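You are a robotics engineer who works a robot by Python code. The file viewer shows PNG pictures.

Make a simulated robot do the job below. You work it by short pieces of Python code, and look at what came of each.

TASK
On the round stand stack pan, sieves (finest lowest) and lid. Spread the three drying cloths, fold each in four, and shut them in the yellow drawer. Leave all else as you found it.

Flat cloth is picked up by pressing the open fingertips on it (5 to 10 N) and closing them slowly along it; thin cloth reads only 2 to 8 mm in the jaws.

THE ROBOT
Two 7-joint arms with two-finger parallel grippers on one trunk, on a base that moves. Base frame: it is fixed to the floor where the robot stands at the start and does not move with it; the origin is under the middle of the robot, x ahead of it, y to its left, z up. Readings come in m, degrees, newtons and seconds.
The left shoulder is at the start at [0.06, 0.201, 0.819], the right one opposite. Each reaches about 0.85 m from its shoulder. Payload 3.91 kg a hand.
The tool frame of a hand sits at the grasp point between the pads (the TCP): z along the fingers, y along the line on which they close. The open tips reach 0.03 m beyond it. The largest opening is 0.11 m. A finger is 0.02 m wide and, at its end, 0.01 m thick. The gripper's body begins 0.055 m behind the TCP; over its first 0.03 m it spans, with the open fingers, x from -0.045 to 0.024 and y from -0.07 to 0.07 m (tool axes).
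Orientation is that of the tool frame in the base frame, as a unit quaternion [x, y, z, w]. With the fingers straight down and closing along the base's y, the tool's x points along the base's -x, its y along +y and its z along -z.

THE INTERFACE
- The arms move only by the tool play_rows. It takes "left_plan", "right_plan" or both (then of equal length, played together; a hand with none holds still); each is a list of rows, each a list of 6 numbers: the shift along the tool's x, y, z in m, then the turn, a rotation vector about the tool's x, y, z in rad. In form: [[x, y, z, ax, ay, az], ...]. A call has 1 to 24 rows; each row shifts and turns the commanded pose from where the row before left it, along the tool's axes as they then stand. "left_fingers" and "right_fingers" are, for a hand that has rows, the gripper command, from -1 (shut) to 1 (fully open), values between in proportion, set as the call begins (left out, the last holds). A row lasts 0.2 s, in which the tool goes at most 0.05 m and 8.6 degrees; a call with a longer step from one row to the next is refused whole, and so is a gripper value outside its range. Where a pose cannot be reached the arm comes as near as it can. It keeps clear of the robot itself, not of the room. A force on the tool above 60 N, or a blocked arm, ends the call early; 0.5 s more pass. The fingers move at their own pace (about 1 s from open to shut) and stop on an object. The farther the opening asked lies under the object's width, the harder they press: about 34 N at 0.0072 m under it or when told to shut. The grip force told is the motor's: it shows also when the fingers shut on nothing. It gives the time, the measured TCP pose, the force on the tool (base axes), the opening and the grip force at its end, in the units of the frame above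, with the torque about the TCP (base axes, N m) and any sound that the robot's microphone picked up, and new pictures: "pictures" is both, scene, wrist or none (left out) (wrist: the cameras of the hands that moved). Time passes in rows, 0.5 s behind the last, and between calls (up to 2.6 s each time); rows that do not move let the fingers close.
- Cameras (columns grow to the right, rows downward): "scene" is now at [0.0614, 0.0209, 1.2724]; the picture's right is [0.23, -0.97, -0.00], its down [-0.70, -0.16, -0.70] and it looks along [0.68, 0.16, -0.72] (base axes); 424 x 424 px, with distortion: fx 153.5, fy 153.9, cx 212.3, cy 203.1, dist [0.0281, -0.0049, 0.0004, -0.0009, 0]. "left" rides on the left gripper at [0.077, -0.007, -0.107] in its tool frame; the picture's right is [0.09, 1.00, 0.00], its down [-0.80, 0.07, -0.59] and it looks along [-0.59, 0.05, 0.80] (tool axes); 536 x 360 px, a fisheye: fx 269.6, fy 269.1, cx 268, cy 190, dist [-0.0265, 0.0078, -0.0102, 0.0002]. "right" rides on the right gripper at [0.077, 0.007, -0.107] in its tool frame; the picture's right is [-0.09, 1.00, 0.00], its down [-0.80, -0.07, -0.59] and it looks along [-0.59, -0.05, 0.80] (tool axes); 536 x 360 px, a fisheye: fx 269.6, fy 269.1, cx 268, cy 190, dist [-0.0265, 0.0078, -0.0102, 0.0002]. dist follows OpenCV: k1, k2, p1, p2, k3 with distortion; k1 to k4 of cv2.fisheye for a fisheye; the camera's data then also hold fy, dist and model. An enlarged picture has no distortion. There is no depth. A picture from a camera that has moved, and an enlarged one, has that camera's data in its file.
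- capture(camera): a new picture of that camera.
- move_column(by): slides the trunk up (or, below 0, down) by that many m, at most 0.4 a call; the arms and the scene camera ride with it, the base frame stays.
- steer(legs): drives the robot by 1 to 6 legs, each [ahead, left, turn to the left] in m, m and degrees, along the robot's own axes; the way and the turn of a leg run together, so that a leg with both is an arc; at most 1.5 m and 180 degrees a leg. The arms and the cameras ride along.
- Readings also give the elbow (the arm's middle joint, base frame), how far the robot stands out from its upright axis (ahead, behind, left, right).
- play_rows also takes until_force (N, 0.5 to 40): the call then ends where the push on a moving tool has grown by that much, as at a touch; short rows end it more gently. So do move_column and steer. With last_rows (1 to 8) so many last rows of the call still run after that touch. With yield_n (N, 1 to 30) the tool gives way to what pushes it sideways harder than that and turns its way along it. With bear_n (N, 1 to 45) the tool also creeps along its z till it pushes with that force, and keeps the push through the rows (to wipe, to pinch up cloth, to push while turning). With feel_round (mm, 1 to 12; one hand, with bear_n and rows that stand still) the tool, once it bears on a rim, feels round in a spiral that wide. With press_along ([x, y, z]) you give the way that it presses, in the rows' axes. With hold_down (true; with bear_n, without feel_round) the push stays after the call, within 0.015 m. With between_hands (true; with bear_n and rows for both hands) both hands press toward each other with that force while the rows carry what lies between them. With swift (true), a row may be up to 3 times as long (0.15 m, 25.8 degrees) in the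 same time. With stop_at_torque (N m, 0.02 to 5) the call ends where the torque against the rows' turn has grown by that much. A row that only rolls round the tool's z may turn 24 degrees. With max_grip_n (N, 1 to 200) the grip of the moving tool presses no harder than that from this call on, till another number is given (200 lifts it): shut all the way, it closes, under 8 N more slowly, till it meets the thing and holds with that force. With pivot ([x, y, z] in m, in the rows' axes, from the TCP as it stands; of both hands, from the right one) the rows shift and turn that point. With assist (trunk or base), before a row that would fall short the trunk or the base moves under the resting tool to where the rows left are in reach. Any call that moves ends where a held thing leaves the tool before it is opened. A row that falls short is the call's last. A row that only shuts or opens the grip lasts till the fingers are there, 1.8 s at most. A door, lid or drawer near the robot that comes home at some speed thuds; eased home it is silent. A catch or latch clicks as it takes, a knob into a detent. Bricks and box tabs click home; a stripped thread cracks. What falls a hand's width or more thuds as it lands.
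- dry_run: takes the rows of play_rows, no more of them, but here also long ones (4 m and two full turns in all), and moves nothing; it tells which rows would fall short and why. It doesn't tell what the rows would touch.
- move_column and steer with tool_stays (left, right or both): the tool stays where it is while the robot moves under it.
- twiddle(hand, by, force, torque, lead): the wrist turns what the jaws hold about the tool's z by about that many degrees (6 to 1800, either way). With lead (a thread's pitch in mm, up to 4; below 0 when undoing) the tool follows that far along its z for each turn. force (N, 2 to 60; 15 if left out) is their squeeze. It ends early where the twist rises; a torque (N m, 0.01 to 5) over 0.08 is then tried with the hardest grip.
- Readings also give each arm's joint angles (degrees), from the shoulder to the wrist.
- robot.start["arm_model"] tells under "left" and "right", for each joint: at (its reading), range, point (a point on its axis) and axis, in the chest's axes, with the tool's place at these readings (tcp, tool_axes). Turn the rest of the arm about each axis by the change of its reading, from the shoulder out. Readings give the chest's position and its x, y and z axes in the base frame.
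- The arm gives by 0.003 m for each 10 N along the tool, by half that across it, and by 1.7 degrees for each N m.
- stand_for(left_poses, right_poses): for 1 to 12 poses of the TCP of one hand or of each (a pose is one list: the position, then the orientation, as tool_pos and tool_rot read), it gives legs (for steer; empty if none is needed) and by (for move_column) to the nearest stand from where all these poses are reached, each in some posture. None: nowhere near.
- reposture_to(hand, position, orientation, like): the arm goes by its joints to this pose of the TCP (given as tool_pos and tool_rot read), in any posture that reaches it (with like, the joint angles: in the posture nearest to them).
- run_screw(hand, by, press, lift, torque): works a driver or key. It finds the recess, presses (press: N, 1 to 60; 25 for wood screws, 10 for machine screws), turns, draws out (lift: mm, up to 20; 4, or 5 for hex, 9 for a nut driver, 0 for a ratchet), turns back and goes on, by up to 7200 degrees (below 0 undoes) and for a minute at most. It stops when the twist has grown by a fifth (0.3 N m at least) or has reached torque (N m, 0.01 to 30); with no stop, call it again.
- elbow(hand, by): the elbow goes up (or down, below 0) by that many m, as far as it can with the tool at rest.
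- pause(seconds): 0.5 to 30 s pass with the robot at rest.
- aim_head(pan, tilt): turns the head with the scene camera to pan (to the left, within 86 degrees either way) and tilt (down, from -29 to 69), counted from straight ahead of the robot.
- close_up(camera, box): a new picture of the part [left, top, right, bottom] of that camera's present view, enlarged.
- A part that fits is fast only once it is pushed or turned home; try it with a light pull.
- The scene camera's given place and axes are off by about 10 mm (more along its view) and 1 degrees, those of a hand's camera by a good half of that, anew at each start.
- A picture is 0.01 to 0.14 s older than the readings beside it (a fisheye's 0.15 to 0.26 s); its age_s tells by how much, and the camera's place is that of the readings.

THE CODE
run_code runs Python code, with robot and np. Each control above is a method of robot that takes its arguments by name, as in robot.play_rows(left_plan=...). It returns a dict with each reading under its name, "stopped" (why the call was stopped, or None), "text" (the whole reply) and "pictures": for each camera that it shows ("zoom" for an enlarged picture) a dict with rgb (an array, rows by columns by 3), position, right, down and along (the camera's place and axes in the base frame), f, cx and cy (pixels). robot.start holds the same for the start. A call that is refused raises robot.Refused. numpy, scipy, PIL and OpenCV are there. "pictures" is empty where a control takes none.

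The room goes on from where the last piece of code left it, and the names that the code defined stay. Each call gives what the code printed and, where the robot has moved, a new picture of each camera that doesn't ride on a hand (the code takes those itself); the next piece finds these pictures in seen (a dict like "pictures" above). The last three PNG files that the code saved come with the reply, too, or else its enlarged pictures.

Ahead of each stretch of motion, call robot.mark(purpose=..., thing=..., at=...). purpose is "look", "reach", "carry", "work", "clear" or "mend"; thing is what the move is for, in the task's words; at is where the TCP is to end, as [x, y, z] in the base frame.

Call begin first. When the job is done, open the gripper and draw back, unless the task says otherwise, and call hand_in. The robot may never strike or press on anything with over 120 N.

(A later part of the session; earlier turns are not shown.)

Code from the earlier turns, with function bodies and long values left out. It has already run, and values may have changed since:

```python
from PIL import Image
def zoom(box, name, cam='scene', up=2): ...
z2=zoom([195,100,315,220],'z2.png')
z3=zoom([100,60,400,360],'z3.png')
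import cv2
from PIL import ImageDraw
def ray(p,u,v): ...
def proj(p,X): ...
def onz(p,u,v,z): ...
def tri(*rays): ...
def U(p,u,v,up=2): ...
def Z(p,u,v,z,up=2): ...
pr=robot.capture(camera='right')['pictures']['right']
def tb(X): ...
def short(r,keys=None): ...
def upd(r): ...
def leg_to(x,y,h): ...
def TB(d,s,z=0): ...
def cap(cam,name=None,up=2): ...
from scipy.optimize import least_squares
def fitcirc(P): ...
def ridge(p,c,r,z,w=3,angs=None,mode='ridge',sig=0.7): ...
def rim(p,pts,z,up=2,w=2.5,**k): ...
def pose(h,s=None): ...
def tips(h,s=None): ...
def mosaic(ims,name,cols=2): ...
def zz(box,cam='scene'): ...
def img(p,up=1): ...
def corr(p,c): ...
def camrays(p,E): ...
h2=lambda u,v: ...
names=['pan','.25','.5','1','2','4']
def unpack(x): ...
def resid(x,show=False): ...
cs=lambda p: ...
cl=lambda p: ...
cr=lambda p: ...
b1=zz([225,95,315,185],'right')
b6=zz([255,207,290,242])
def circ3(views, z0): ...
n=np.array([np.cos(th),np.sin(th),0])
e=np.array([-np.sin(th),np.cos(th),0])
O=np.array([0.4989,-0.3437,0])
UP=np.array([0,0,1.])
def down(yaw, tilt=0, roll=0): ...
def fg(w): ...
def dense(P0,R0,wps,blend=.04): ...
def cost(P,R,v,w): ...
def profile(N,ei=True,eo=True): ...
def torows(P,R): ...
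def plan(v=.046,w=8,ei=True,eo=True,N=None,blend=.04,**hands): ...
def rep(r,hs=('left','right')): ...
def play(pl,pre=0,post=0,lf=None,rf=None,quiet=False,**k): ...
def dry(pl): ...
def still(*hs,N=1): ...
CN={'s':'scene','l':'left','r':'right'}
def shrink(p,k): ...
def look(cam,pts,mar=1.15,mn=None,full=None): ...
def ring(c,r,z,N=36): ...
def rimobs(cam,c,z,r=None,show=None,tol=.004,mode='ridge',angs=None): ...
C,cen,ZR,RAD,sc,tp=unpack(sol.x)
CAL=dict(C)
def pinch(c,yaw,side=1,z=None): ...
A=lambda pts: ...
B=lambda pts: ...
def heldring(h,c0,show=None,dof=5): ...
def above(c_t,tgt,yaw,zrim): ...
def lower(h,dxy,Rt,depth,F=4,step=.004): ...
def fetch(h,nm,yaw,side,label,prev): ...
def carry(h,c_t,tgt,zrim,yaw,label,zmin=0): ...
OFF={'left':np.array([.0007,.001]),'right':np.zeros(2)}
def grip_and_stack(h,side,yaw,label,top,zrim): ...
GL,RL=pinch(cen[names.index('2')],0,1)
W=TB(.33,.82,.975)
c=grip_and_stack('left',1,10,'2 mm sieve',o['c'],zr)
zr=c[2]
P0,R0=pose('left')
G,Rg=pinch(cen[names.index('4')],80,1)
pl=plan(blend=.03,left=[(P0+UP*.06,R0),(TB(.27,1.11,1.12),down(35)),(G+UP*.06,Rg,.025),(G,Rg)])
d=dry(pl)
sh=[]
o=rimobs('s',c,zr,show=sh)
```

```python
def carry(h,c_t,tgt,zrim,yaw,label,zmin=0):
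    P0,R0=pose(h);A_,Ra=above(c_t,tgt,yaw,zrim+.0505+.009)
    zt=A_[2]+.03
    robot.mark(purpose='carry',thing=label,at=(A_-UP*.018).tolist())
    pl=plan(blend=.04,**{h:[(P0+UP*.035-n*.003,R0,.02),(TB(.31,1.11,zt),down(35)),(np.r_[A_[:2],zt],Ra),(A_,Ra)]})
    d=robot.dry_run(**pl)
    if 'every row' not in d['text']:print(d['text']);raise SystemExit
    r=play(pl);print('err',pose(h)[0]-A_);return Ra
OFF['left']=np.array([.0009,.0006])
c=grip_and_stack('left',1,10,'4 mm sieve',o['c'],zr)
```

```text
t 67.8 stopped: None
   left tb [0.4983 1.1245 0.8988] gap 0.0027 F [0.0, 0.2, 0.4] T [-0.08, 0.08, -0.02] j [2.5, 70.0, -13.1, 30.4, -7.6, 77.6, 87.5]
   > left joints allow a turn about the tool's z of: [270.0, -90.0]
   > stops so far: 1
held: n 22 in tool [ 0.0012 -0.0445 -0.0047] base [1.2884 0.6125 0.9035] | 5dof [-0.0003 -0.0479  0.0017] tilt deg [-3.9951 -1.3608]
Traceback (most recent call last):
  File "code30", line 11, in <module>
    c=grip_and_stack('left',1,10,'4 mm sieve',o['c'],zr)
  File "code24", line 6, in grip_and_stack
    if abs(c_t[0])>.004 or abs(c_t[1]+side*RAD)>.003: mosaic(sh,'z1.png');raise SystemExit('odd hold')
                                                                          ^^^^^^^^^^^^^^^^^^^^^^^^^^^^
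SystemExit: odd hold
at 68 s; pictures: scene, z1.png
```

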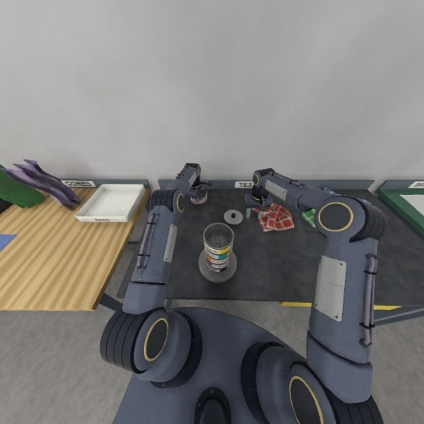

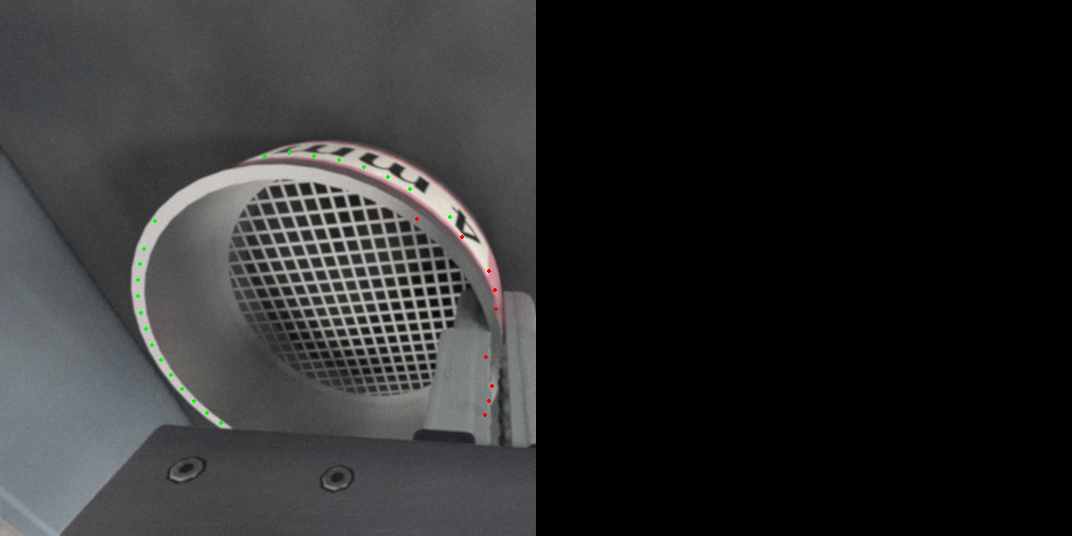

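```python
sh=[];c_t=heldring('left',[-.004,-.0505,.002],sh)
assert abs(c_t[1]+.0505)<.0015
top=o['c'];h='left'
Ra=carry(h,c_t,top+OFF[h],zr,10,'4 mm sieve')
P,R=pose(h);c=P+R.apply(c_t);o2=rimobs('s',c,c[2],show=sh);dxy=((top-o2['c'])+(top+OFF[h]-c[:2]))/2
print('scene n',o2['n'],'off',(top-o2['c'])*1e3,'kin off',(top+OFF[h]-c[:2])*1e3)
mosaic(sh,'z1.png',3);assert np.linalg.norm(dxy)<.003
r=lower(h,dxy,Ra,.026);P,R=pose(h);c=P+R.apply(c_t);print('rim centre',c,'pitch',c[2]-zr)
sh.append(img(look('s',ring(c,.085,c[2]-.03))));mosaic(sh,'z1.png',3)
pz=look('r',ring([1.101,.4429],.06,.87));img(pz,2).save('z2.png')
```

```text
held: n 32 in tool [-0.0036 -0.0499  0.0009] base [1.2953 0.6147 0.8978] | 5dof [-0.0033 -0.05    0.0002] tilt deg [ 0.7304 -0.6406]
t 70.9 stopped: None
   left tb [0.1253 1.0454 1.1305] gap 0.0027 F [0.1, 0.2, -1.2] T [0.04, 0.0, 0.01] j [-28.7, 5.5, 3.1, 105.9, -17.9, 79.8, 59.9]
   > left joints allow a turn about the tool's z of: [230.0, -110.0]
   > stops so far: 1
err [-0.001  -0.     -0.0024]
scene n 35 off [3.6766 1.0573] kin off [0.9187 0.0238]
t 72.8 stopped: stopped in row 7 (left hand): the force on the tool changed by as much as was asked; the commanded pose now lies on the row's line, as far along as the tool got
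   left tb [0.1275 1.0463 1.1139] gap 0.0027 F [0.3, 0.3, -0.4] T [0.01, 0.03, 0.01] j [-27.9, 6.2, 2.5, 108.1, -18.3, 76.6, 59.6]
   > left joints allow a turn about the tool's z of: [230.0, -110.0]
   > stops so far: 1
   > stopped in row 7 (left hand): the force on the tool changed by as much as was asked; the commanded pose now lies on the row's line, as far along as the tool got
rim centre [0.8699 0.5931 1.113 ] pitch 0.04055186469289862
at 73 s; pictures: scene, z1.png, z2.png
```

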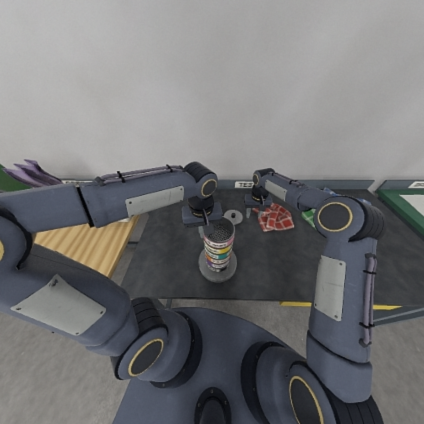

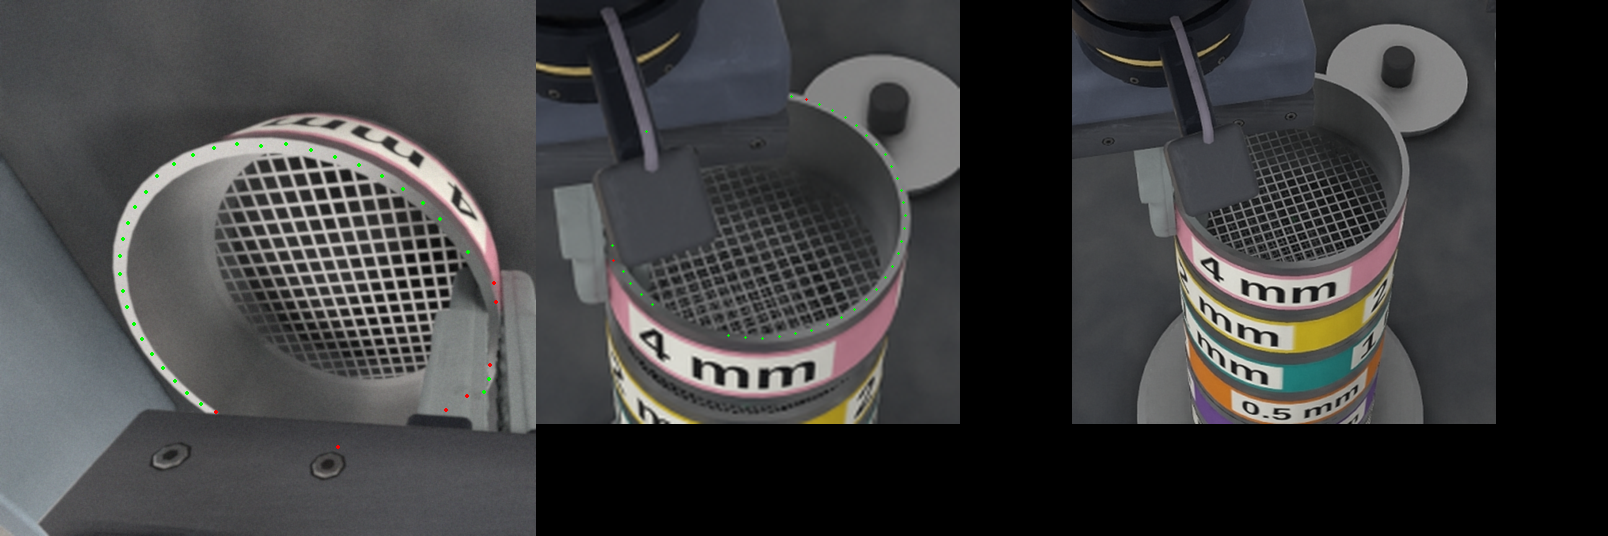

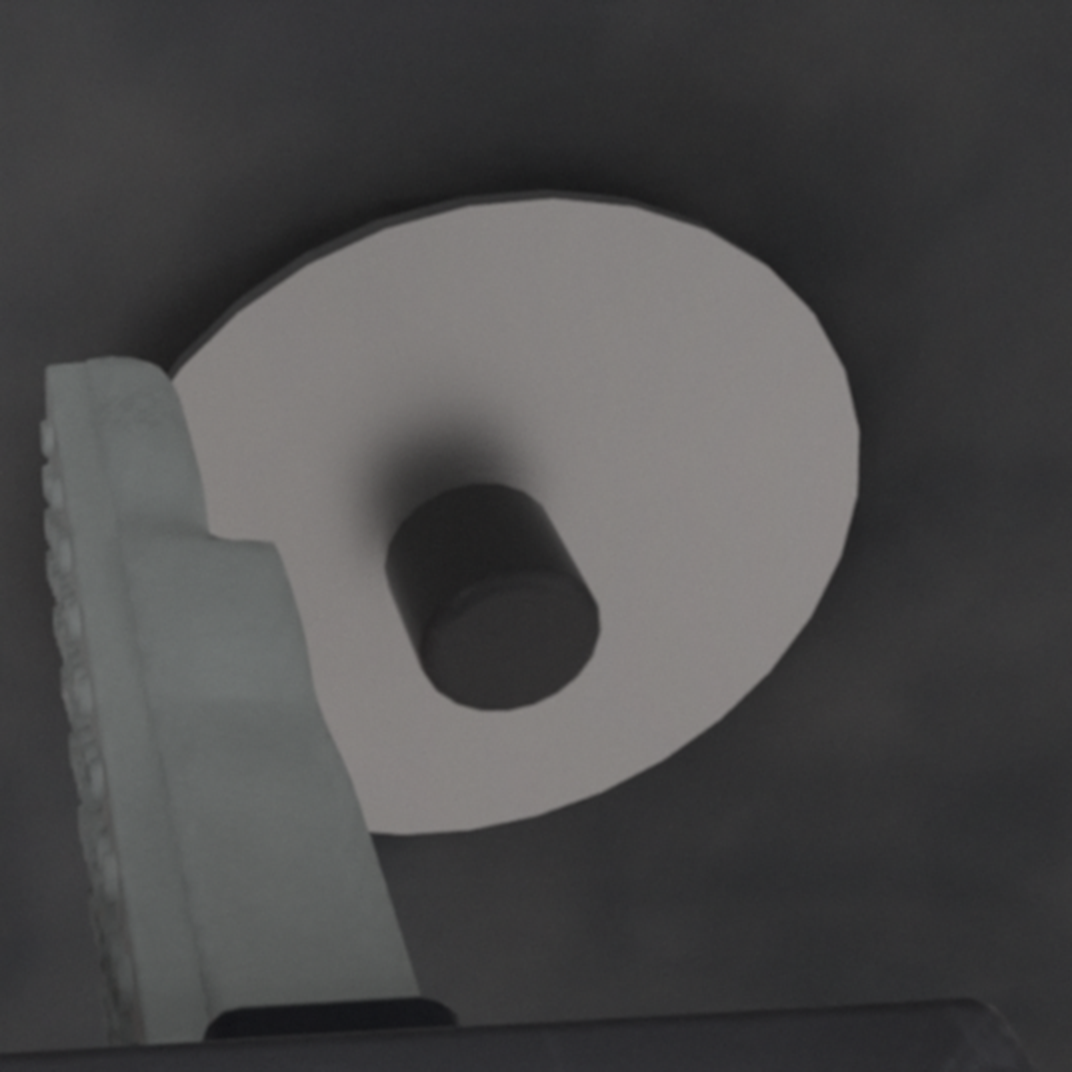

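```python
zr=c[2]
hh=lambda L:[h2(*q) for q in L]
print(circ3([(cs(b6),[(79,175),(170,107),(326,222),(232,296)]),(cr(b1),[(79,325),(245,174),(412,322),(245,473)]),(cr(pz),hh([(552,198),(859,435),(770,673),(405,835),(305,267),(768,265)]))],.86))
xk=circ3([(cr(b1),[(207,365),(244,334),(283,365),(245,398)]),(cr(pz),hh([(420,650),(497,711),(601,622),(520,572)]))],.88);print(xk)
cl_,rl_=fitcirc([Z(cr(pz),*q,.859) for q in [(552,198),(859,435),(770,673),(405,835),(305,267),(768,265)]]);print(cl_,rl_)
GR=np.r_[cl_,.859+.003+.03];RR=down(0)
P0,R0=pose('left');WL=TB(.20,1.20,1.215)
pl=plan(blend=.03,left=[(P0+UP*.065,R0),(WL,down(-13))],right=[(GR+UP*.04,RR,.02),(GR,RR)])
d=dry(pl)
```

```text
(array([1.0992, 0.4429, 0.861 , 0.053 ]), array([-0.1624, -1.1768,  0.7483,  0.6965, -0.8727, -0.6019,  0.2921,  0.3553, -0.0266, -0.075 ,  0.383 ,  0.4884, -0.1044,  0.0563]))
(array([1.1008, 0.443 , 0.8805, 0.0116]), array([ 0.051 , -0.3567,  0.1462, -0.4781,  0.4174,  0.0444,  0.3137, -0.1379]))
[1.1009 0.4431] 0.05365667406980279
dry 7 every row is in reach
at 73 s; pictures: scene
```

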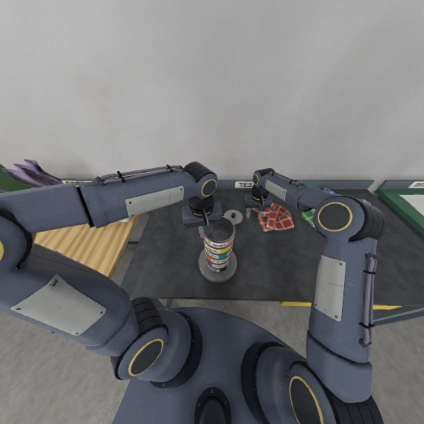

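```python
GR=np.array([1.0998,.443,.8945]);H=.847
pl=plan(blend=.03,v=.04,left=[(P0+UP*.065,R0),(WL,down(-13))],right=[(GR+UP*.04,RR,.02),(GR,RR)])
robot.mark(purpose='reach',thing='lid',at=GR.tolist())
r=play(pl,pre=3,lf=.034);print(pose('right')[0]-GR)
sh=[];o=rimobs('s',c,zr,show=sh);print('top',o['n'],o['c'],o['r2'])
r=play(still('right'),rf=0)
P,R=pose('right');pz=look('r',ring(P,.06,.861));img(pz,2).save('z2.png');mosaic(sh,'z1.png')
```

```text
t 76.0 stopped: None
   left tb [0.2005 1.2014 1.2136] gap 0.0338 F [0.2, -0.2, 0.3] T [0.03, 0.02, 0.01] j [-14.5, 1.0, -7.8, 85.0, -19.5, 96.2, 4.9]
   right tb [0.3985 0.9066 0.8942] gap 0.0448 F [-0.3, -0.1, 0.1] T [0.01, -0.04, 0.0] j [-20.7, 80.0, 8.3, 31.6, -27.1, 78.0, 17.7]
   > left joints allow a turn about the tool's z of: [170.0, -160.0]
   > right joints allow a turn about the tool's z of: [160.0, -190.0]
   > stops so far: 1
[ 0.      0.0005 -0.0003]
top 60 [0.8659 0.5919] 0.05144134808258297
t 77.3 stopped: None
   right tb [0.3986 0.9062 0.8945] gap 0.0227 F [0.1, 0.4, 0.4] T [0.01, -0.03, 0.01] j [-20.9, 80.2, 8.1, 31.3, -27.3, 78.3, 17.5]
   > right joints allow a turn about the tool's z of: [160.0, -190.0]
   > stops so far: 1
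at 77 s; pictures: scene, z2.png, z1.png
```

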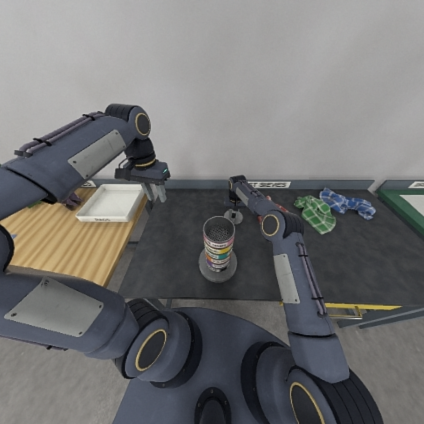

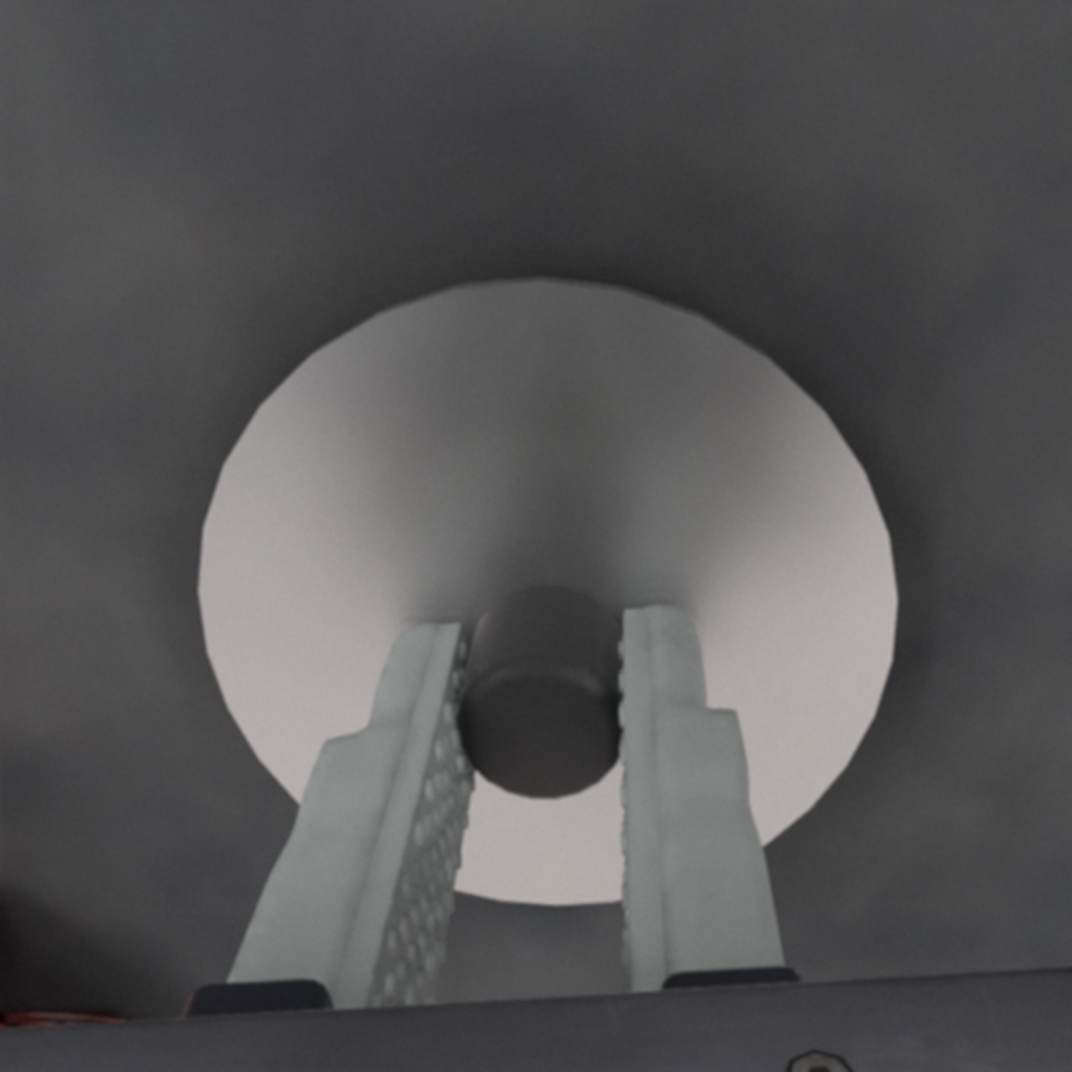

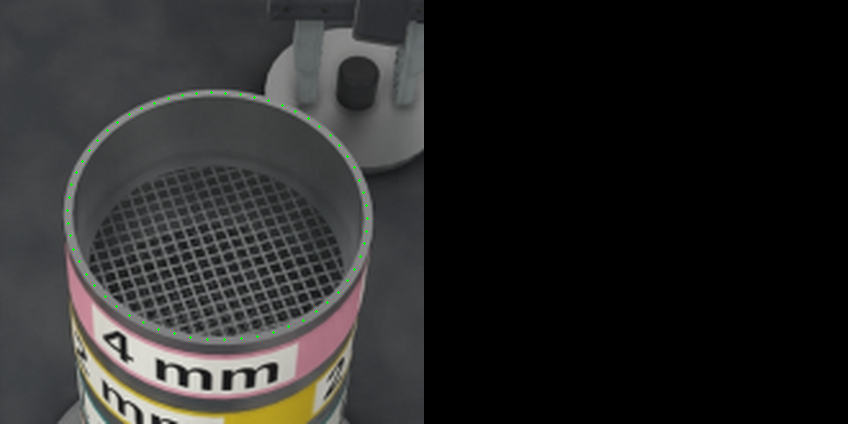

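```python
pts=hh([(197,590),(540,280),(897,605),(560,906),(310,355),(768,357)])
q=cr(pz);s_=least_squares(lambda x:[np.hypot(*(onz(q,*u,x[2])[:2]-x[:2]))-.053 for u in pts],[P[0],P[1],.861],x_scale=.01);print(s_.x,s_.fun*1e3)
c_t=R.inv().apply(s_.x-P);print(c_t)
top=o['c'];A_,Ra=above(c_t,top+np.array([.0005,-.001]),0,zr+.014+.008)
P0,R0=pose('right');zt=A_[2]+.025
pl=plan(blend=.04,right=[(P0+UP*.035-n*.005,R0,.02),(TB(.30,.93,zt),Ra),(np.r_[A_[:2],zt],Ra,.025),(A_,Ra)])
d=dry(pl);assert 'every row' in d['text']
robot.mark(purpose='carry',thing='lid',at=(A_-UP*.018).tolist())
r=play(pl);P,R=pose('right');print(P-A_);c=P+R.apply(c_t);print(c)
pz=look('s',ring(c,.075,c[2]));pz2=look('l',ring(c,.075,c[2]))
ims=[]
for p,cm in((pz,'s'),(pz2,'l')):
    k=848/p['rgb'].shape[0];im=img(p).resize((848,848),Image.LANCZOS);d=ImageDraw.Draw(im)
    for u in proj(corr(p,CAL[cm]),ring(top,.053,c[2],24)):u=(u+.5)*k-.5;d.ellipse([u[0]-2,u[1]-2,u[0]+2,u[1]+2],fill='red')
    ims.append(im)
mosaic(ims,'z1.png')
```

```text
[1.0986 0.443  0.8614] [-0.0243  0.0275 -0.1051  0.0484 -0.0447  0.0977]
[ 0.0012 -0.0001  0.0331]
dry 13 every row is in reach
t 80.4 stopped: None
   right tb [0.1372 0.9935 1.1688] gap 0.0227 F [0.1, 0.4, -0.3] T [-0.05, 0.01, -0.01] j [-40.8, 31.2, 14.6, 77.5, -18.9, 88.8, 44.4]
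   > right joints allow a turn about the tool's z of: [140.0, -240.0]
   > stops so far: 1
[-0.0012 -0.0013  0.0007]
[0.8653 0.5898 1.1357]
at 80 s; pictures: scene, z1.png
```

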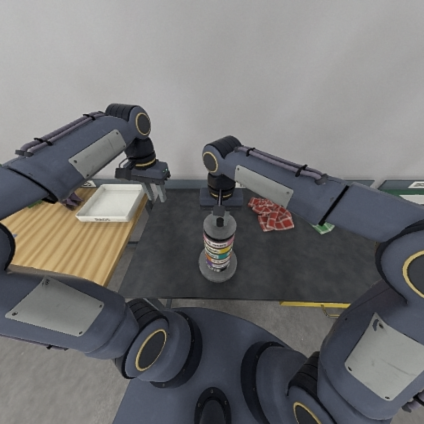

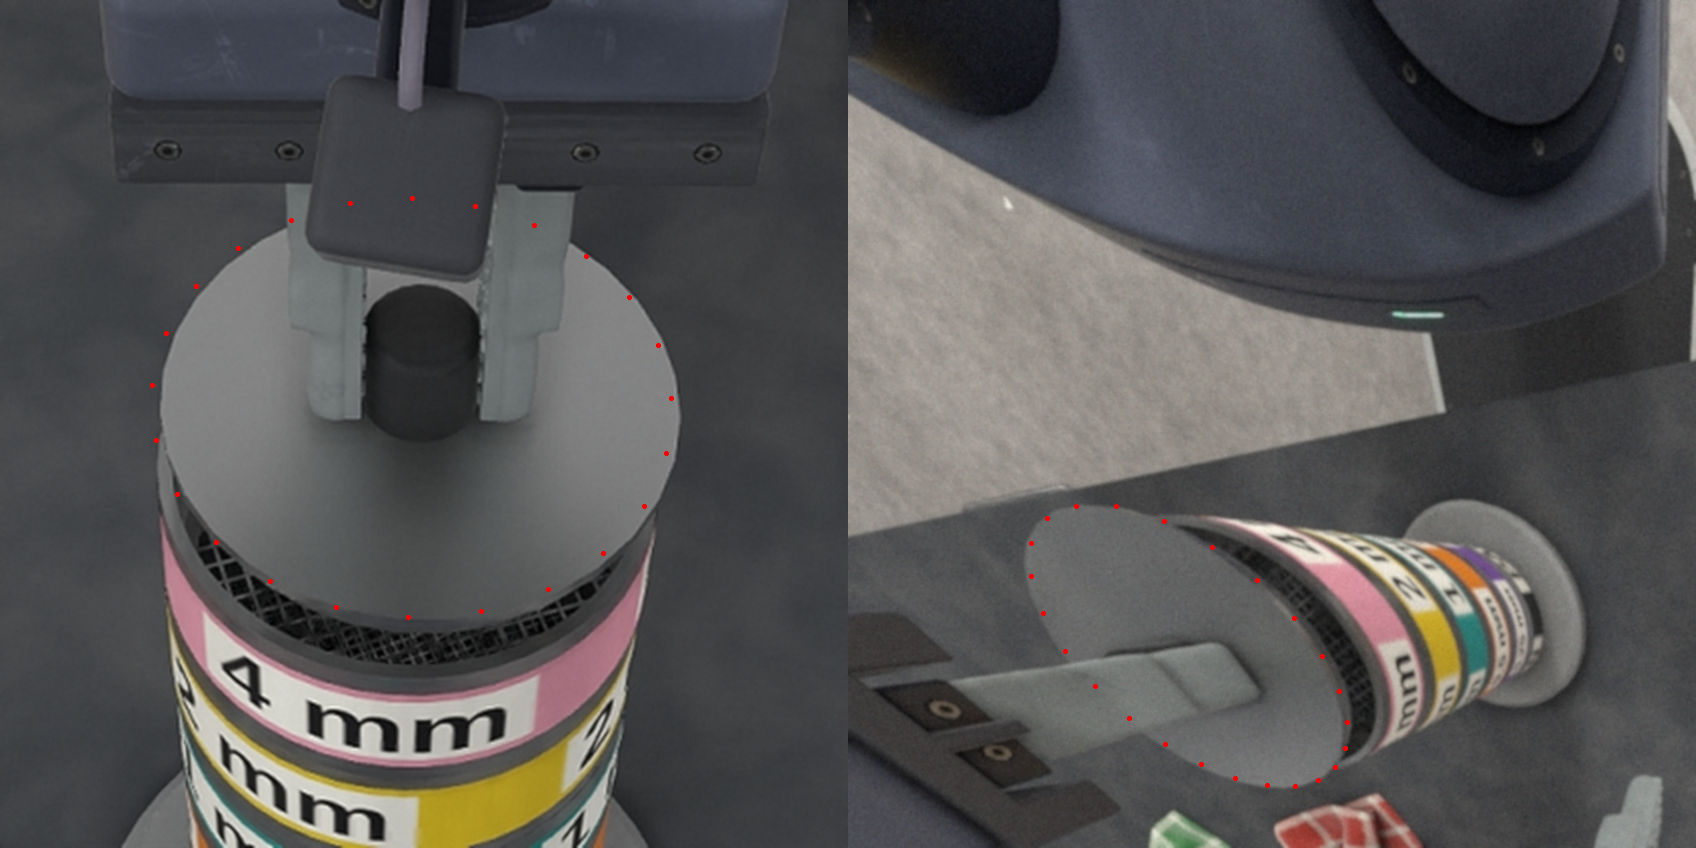

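```python
r=lower('right',[.0008,.0017],Ra,.026,F=5);P,R=pose('right');c=P+R.apply(c_t);print(c,c[2]-zr)
pz=look('s',ring(c,.075,c[2]));pz2=look('l',ring(c,.075,c[2]));mosaic([img(pz).resize((700,700)),img(pz2).resize((700,700))],'z1.png')
```

```text
t 82.4 stopped: stopped in row 7 (right hand): the force on the tool changed by as much as was asked; the commanded pose now lies on the row's line, as far along as the tool got
   right tb [0.1388 0.995  1.1485] gap 0.0227 F [0.5, 0.0, -0.5] T [-0.03, 0.03, 0.01] j [-40.3, 31.9, 14.3, 80.3, -19.3, 85.4, 44.8]
   > right joints allow a turn about the tool's z of: [140.0, -250.0]
   > stops so far: 1
   > stopped in row 7 (right hand): the force on the tool changed by as much as was asked; the commanded pose now lies on the row's line, as far along as the tool got
[0.8672 0.5908 1.1154] 0.002376787540327552
at 82 s; pictures: scene, z1.png
```

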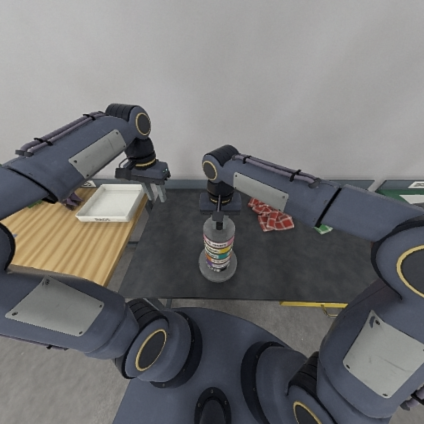

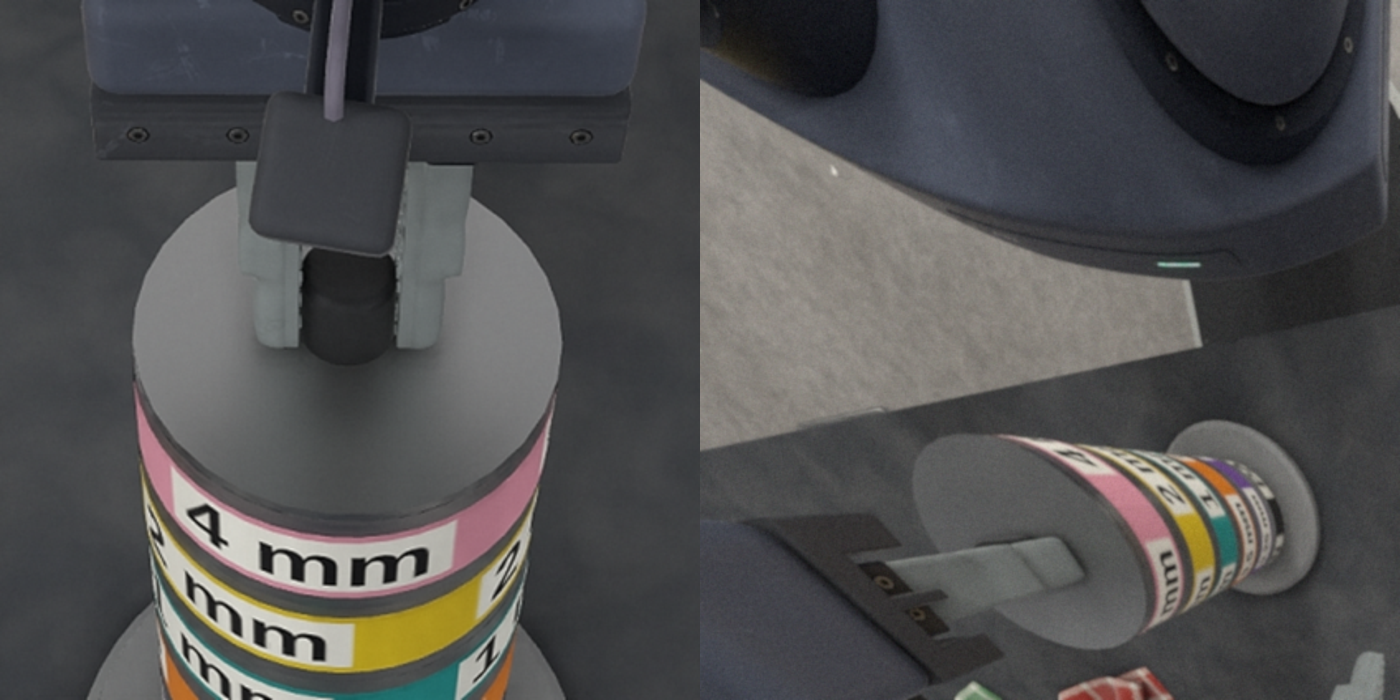

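```python
P0,R0=pose('right');WR=TB(.25,.66,1.20)
pl=plan(blend=.03,right=[(P0+UP*.055,R0),(WR,down(-13))])
robot.mark(purpose='clear',thing='lid',at=WR.tolist())
r=play(pl,pre=3,rf=.06)
pz=look('s',ring(c,.09,1.04),mar=1.5)
q1=look('s',[TB(.25,.15,H),TB(.7,.15,H),TB(.25,.9,H),TB(.7,.9,H)],mar=1.0)
mosaic([img(pz,2),img(q1,2)],'z1.png')
pr2=cap('right','r.png')
for nm,pp in [('drawer br',(U(cs(z3),477,457),ray(cr(pr),297,131),ray(cl(pl_0),49,142)) if 0 else (U(cs(z3),477,457),ray(cr(pr),297,131))),('postR',(U(cs(z2),274,735),ray(cr(pr),413,163))),('postL',(U(cs(z2),97,673),ray(cr(pr),476,177))),('barR',(U(cs(z2),250,768),ray(cr(pr),422,141))),('barL',(U(cs(z2),76,706),ray(cr(pr),481,157)))]:
    X,er=tri(*pp);print(nm,tb(X),er)
```

```text
t 87.1 stopped: None
   right tb [0.2487 0.6607 1.1997] gap 0.0597 F [-0.3, 0.4, -0.3] T [-0.05, -0.04, 0.0] j [-9.7, 33.1, 2.4, 49.3, -21.6, 101.4, 8.0]
   > right joints allow a turn about the tool's z of: [170.0, -190.0]
   > stops so far: 1
drawer br [0.005  0.2375 0.7132] [0.0014, 0.0014]
postR [0.0079 0.4081 0.7413] [0.0005, 0.0005]
postL [0.0024 0.5449 0.7483] [0.0011, 0.0011]
barR [-0.0259  0.4112  0.7374] [0.0005, 0.0005]
barL [-0.0296  0.5446  0.7399] [0.0008, 0.0008]
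at 87 s; pictures: scene, z1.png, r.png
```

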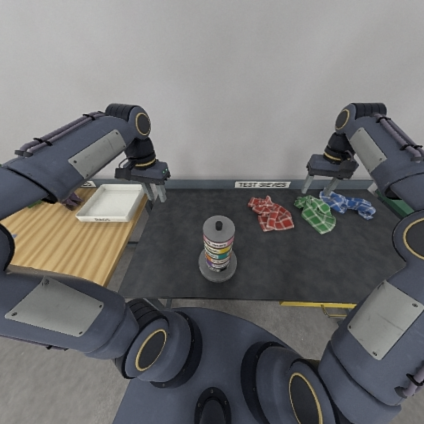

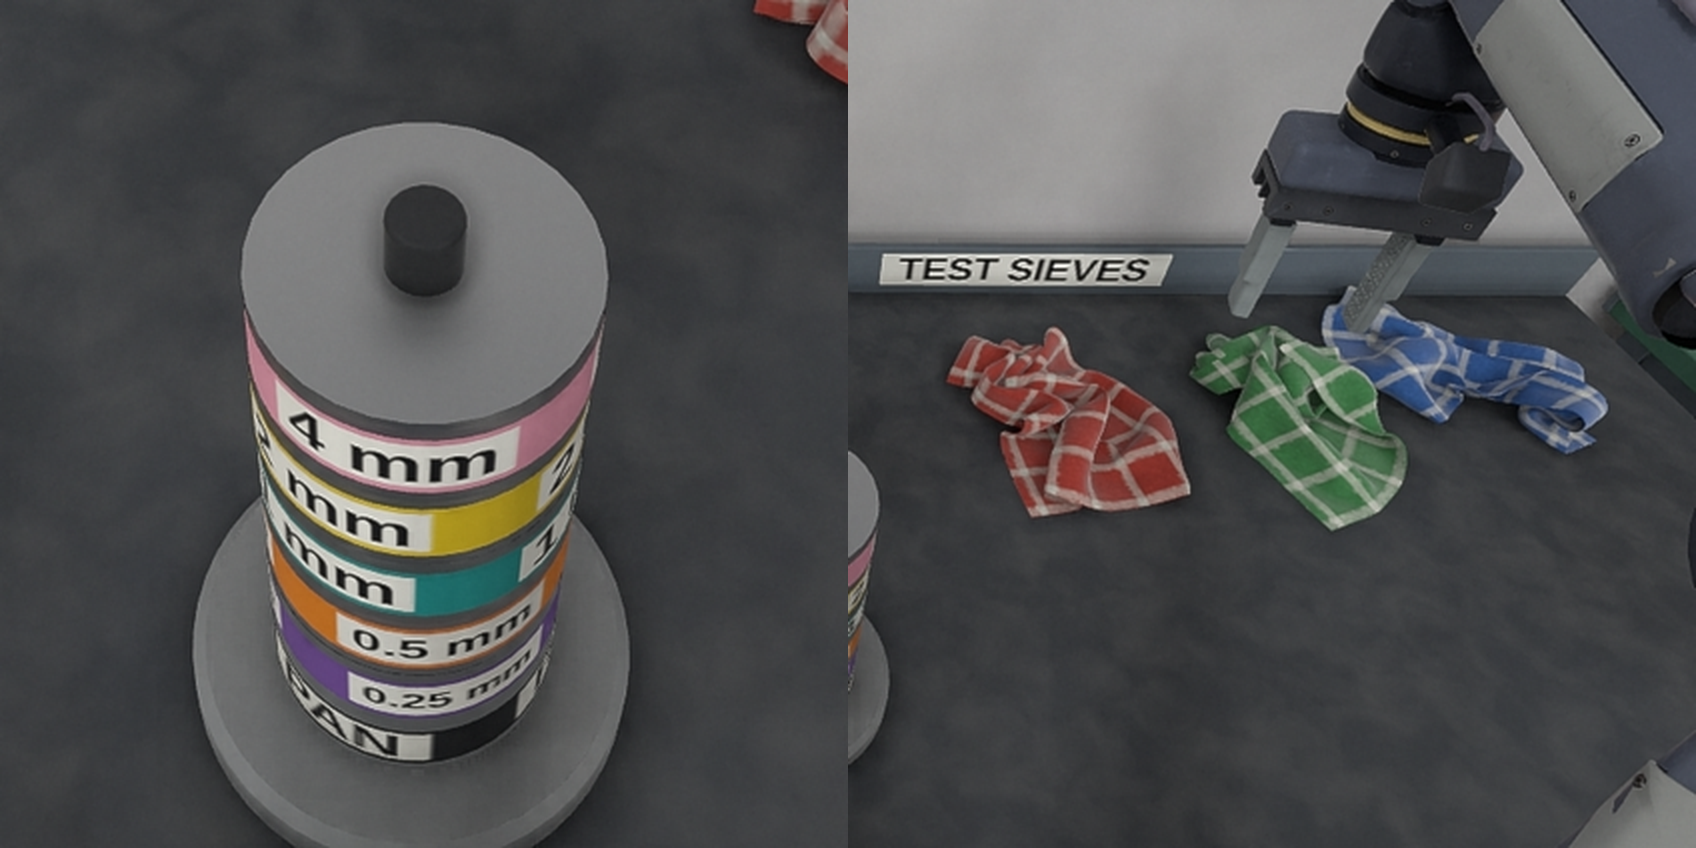

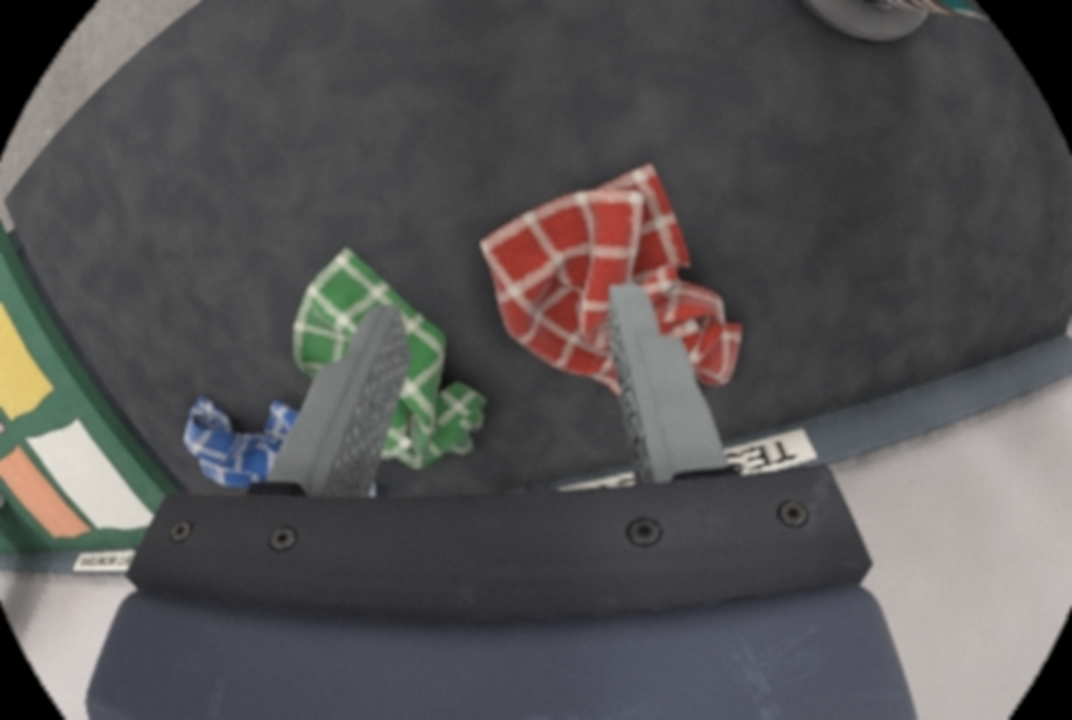

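```python
def ortho(cam,d0,d1,s0,s1,z=None,res=.0005,grid=.05,p=None,tiles=1):
    z=H+.003 if z is None else z
    W=int(round((s1-s0)/res));Hh=int(round((d1-d0)/res));ss,dd=np.meshgrid(s1-np.arange(W)*res,d1-np.arange(Hh)*res)
    X=O+dd[...,None]*n+ss[...,None]*e+np.array([0,0,z]);out=np.zeros((Hh,W,3),np.uint8)
    full=None if p is not None else robot.capture(camera=CN[cam])['pictures'][CN[cam]]
    for i in range(tiles):
      for j in range(tiles):
        sl=(slice(i*Hh//tiles,(i+1)*Hh//tiles),slice(j*W//tiles,(j+1)*W//tiles));Xs=X[sl]
        pp=p if p is not None else look(cam,Xs[np.linspace(0,Xs.shape[0]-1,5).astype(int)][:,np.linspace(0,Xs.shape[1]-1,5).astype(int)].reshape(-1,3),mar=1.06,full=full)
        q=proj(corr(pp,CAL[cam]),Xs.reshape(-1,3)).reshape(*Xs.shape[:2],2).astype(np.float32)
        out[sl]=cv2.remap(pp['rgb'],q[...,0],q[...,1],cv2.INTER_CUBIC)
    im=Image.fromarray(out);d=ImageDraw.Draw(im)
    if grid:
        for s in np.arange(np.ceil(s0/grid-1e-6),np.floor(s1/grid+1e-6)+1)*grid:
            d.text(((s1-s)/res+2,2),'%.2f'%s,fill='yellow')
            for dv in np.arange(np.ceil(d0/grid-1e-6),np.floor(d1/grid+1e-6)+1)*grid:
                u,v=(s1-s)/res,(d1-dv)/res;d.line([u-3,v,u+3,v],fill='yellow');d.line([u,v-3,u,v+3],fill='yellow')
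        for dv in np.arange(np.ceil(d0/grid-1e-6),np.floor(d1/grid+1e-6)+1)*grid:d.text((2,(d1-dv)/res-11),'%.2f'%dv,fill='yellow')
    im.raw=out;im.box=(d0,d1,s0,s1,res)
    return im
mosaic([ortho('r',.27,.67,.55,.9,tiles=2),ortho('s',.27,.67,.55,.9,tiles=2)],'z1.png')
mosaic([ortho('r',.27,.72,.05,.6,tiles=2,res=.0007),ortho('s',.27,.72,.05,.6,tiles=2,res=.0007)],'z2.png')
```

```text
at 87 s; pictures: z1.png, z2.png
```

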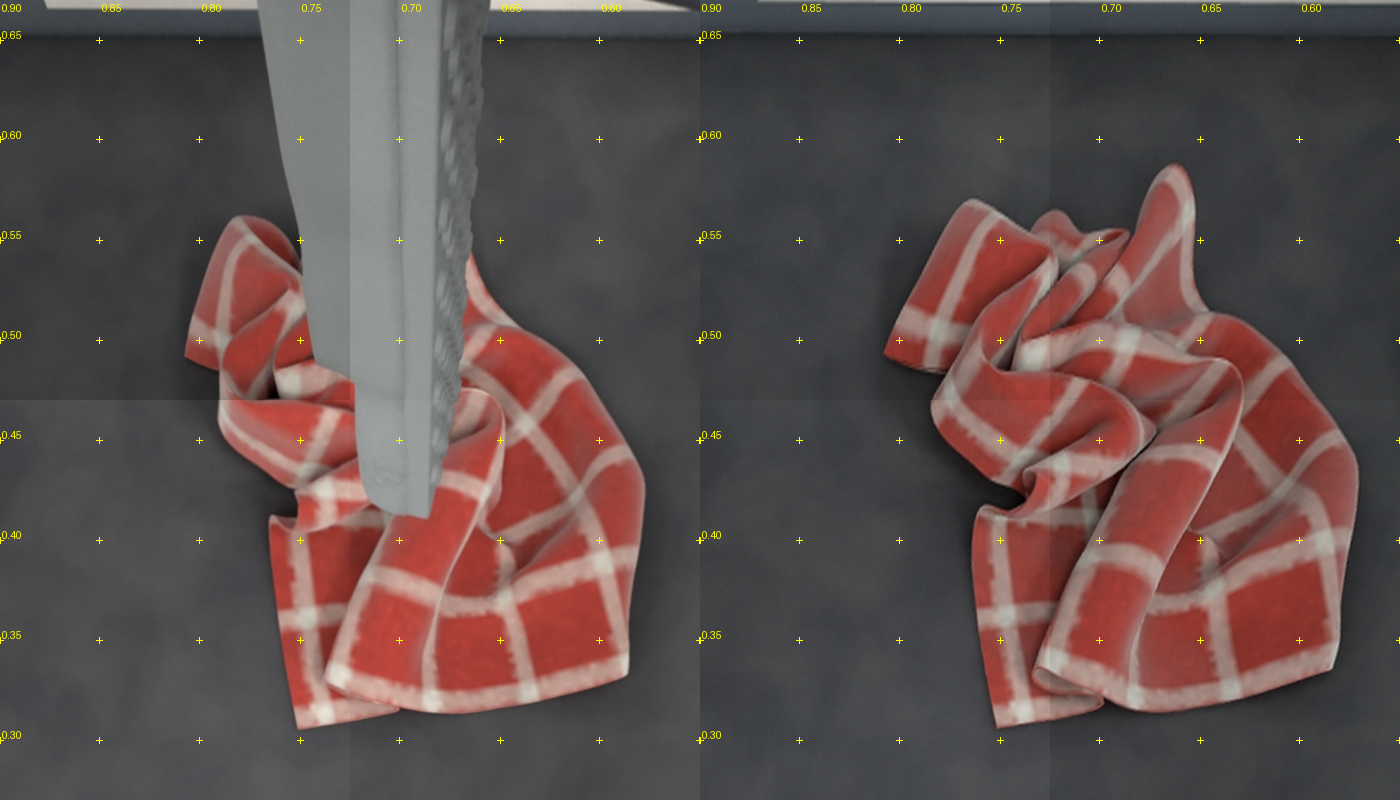

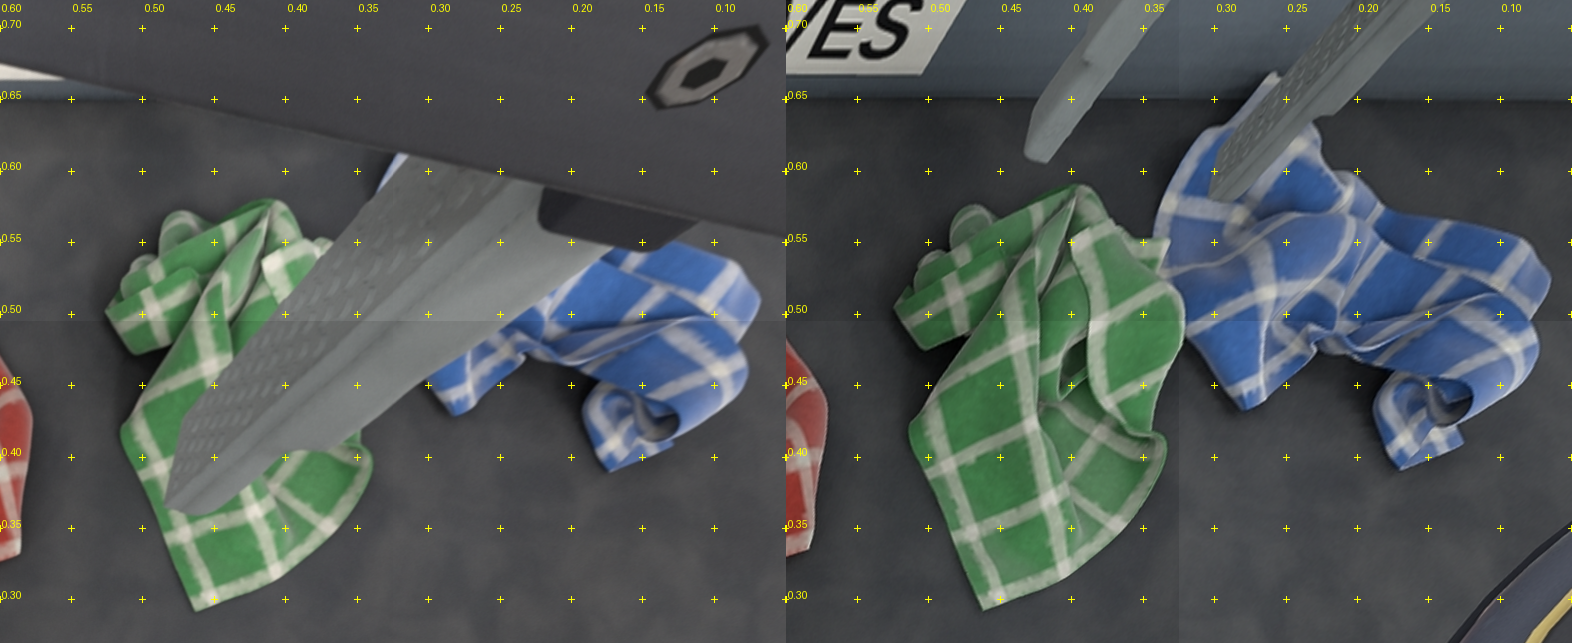

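```python
pl2=cap('left','l.png')
t1=zz([0,0,300,300],'left');img(t1,2).save('z1.png')
d1=zoom([270,270,390,390],'z2.png')
```

```text
at 87 s; pictures: l.png, z1.png, z2.png
```

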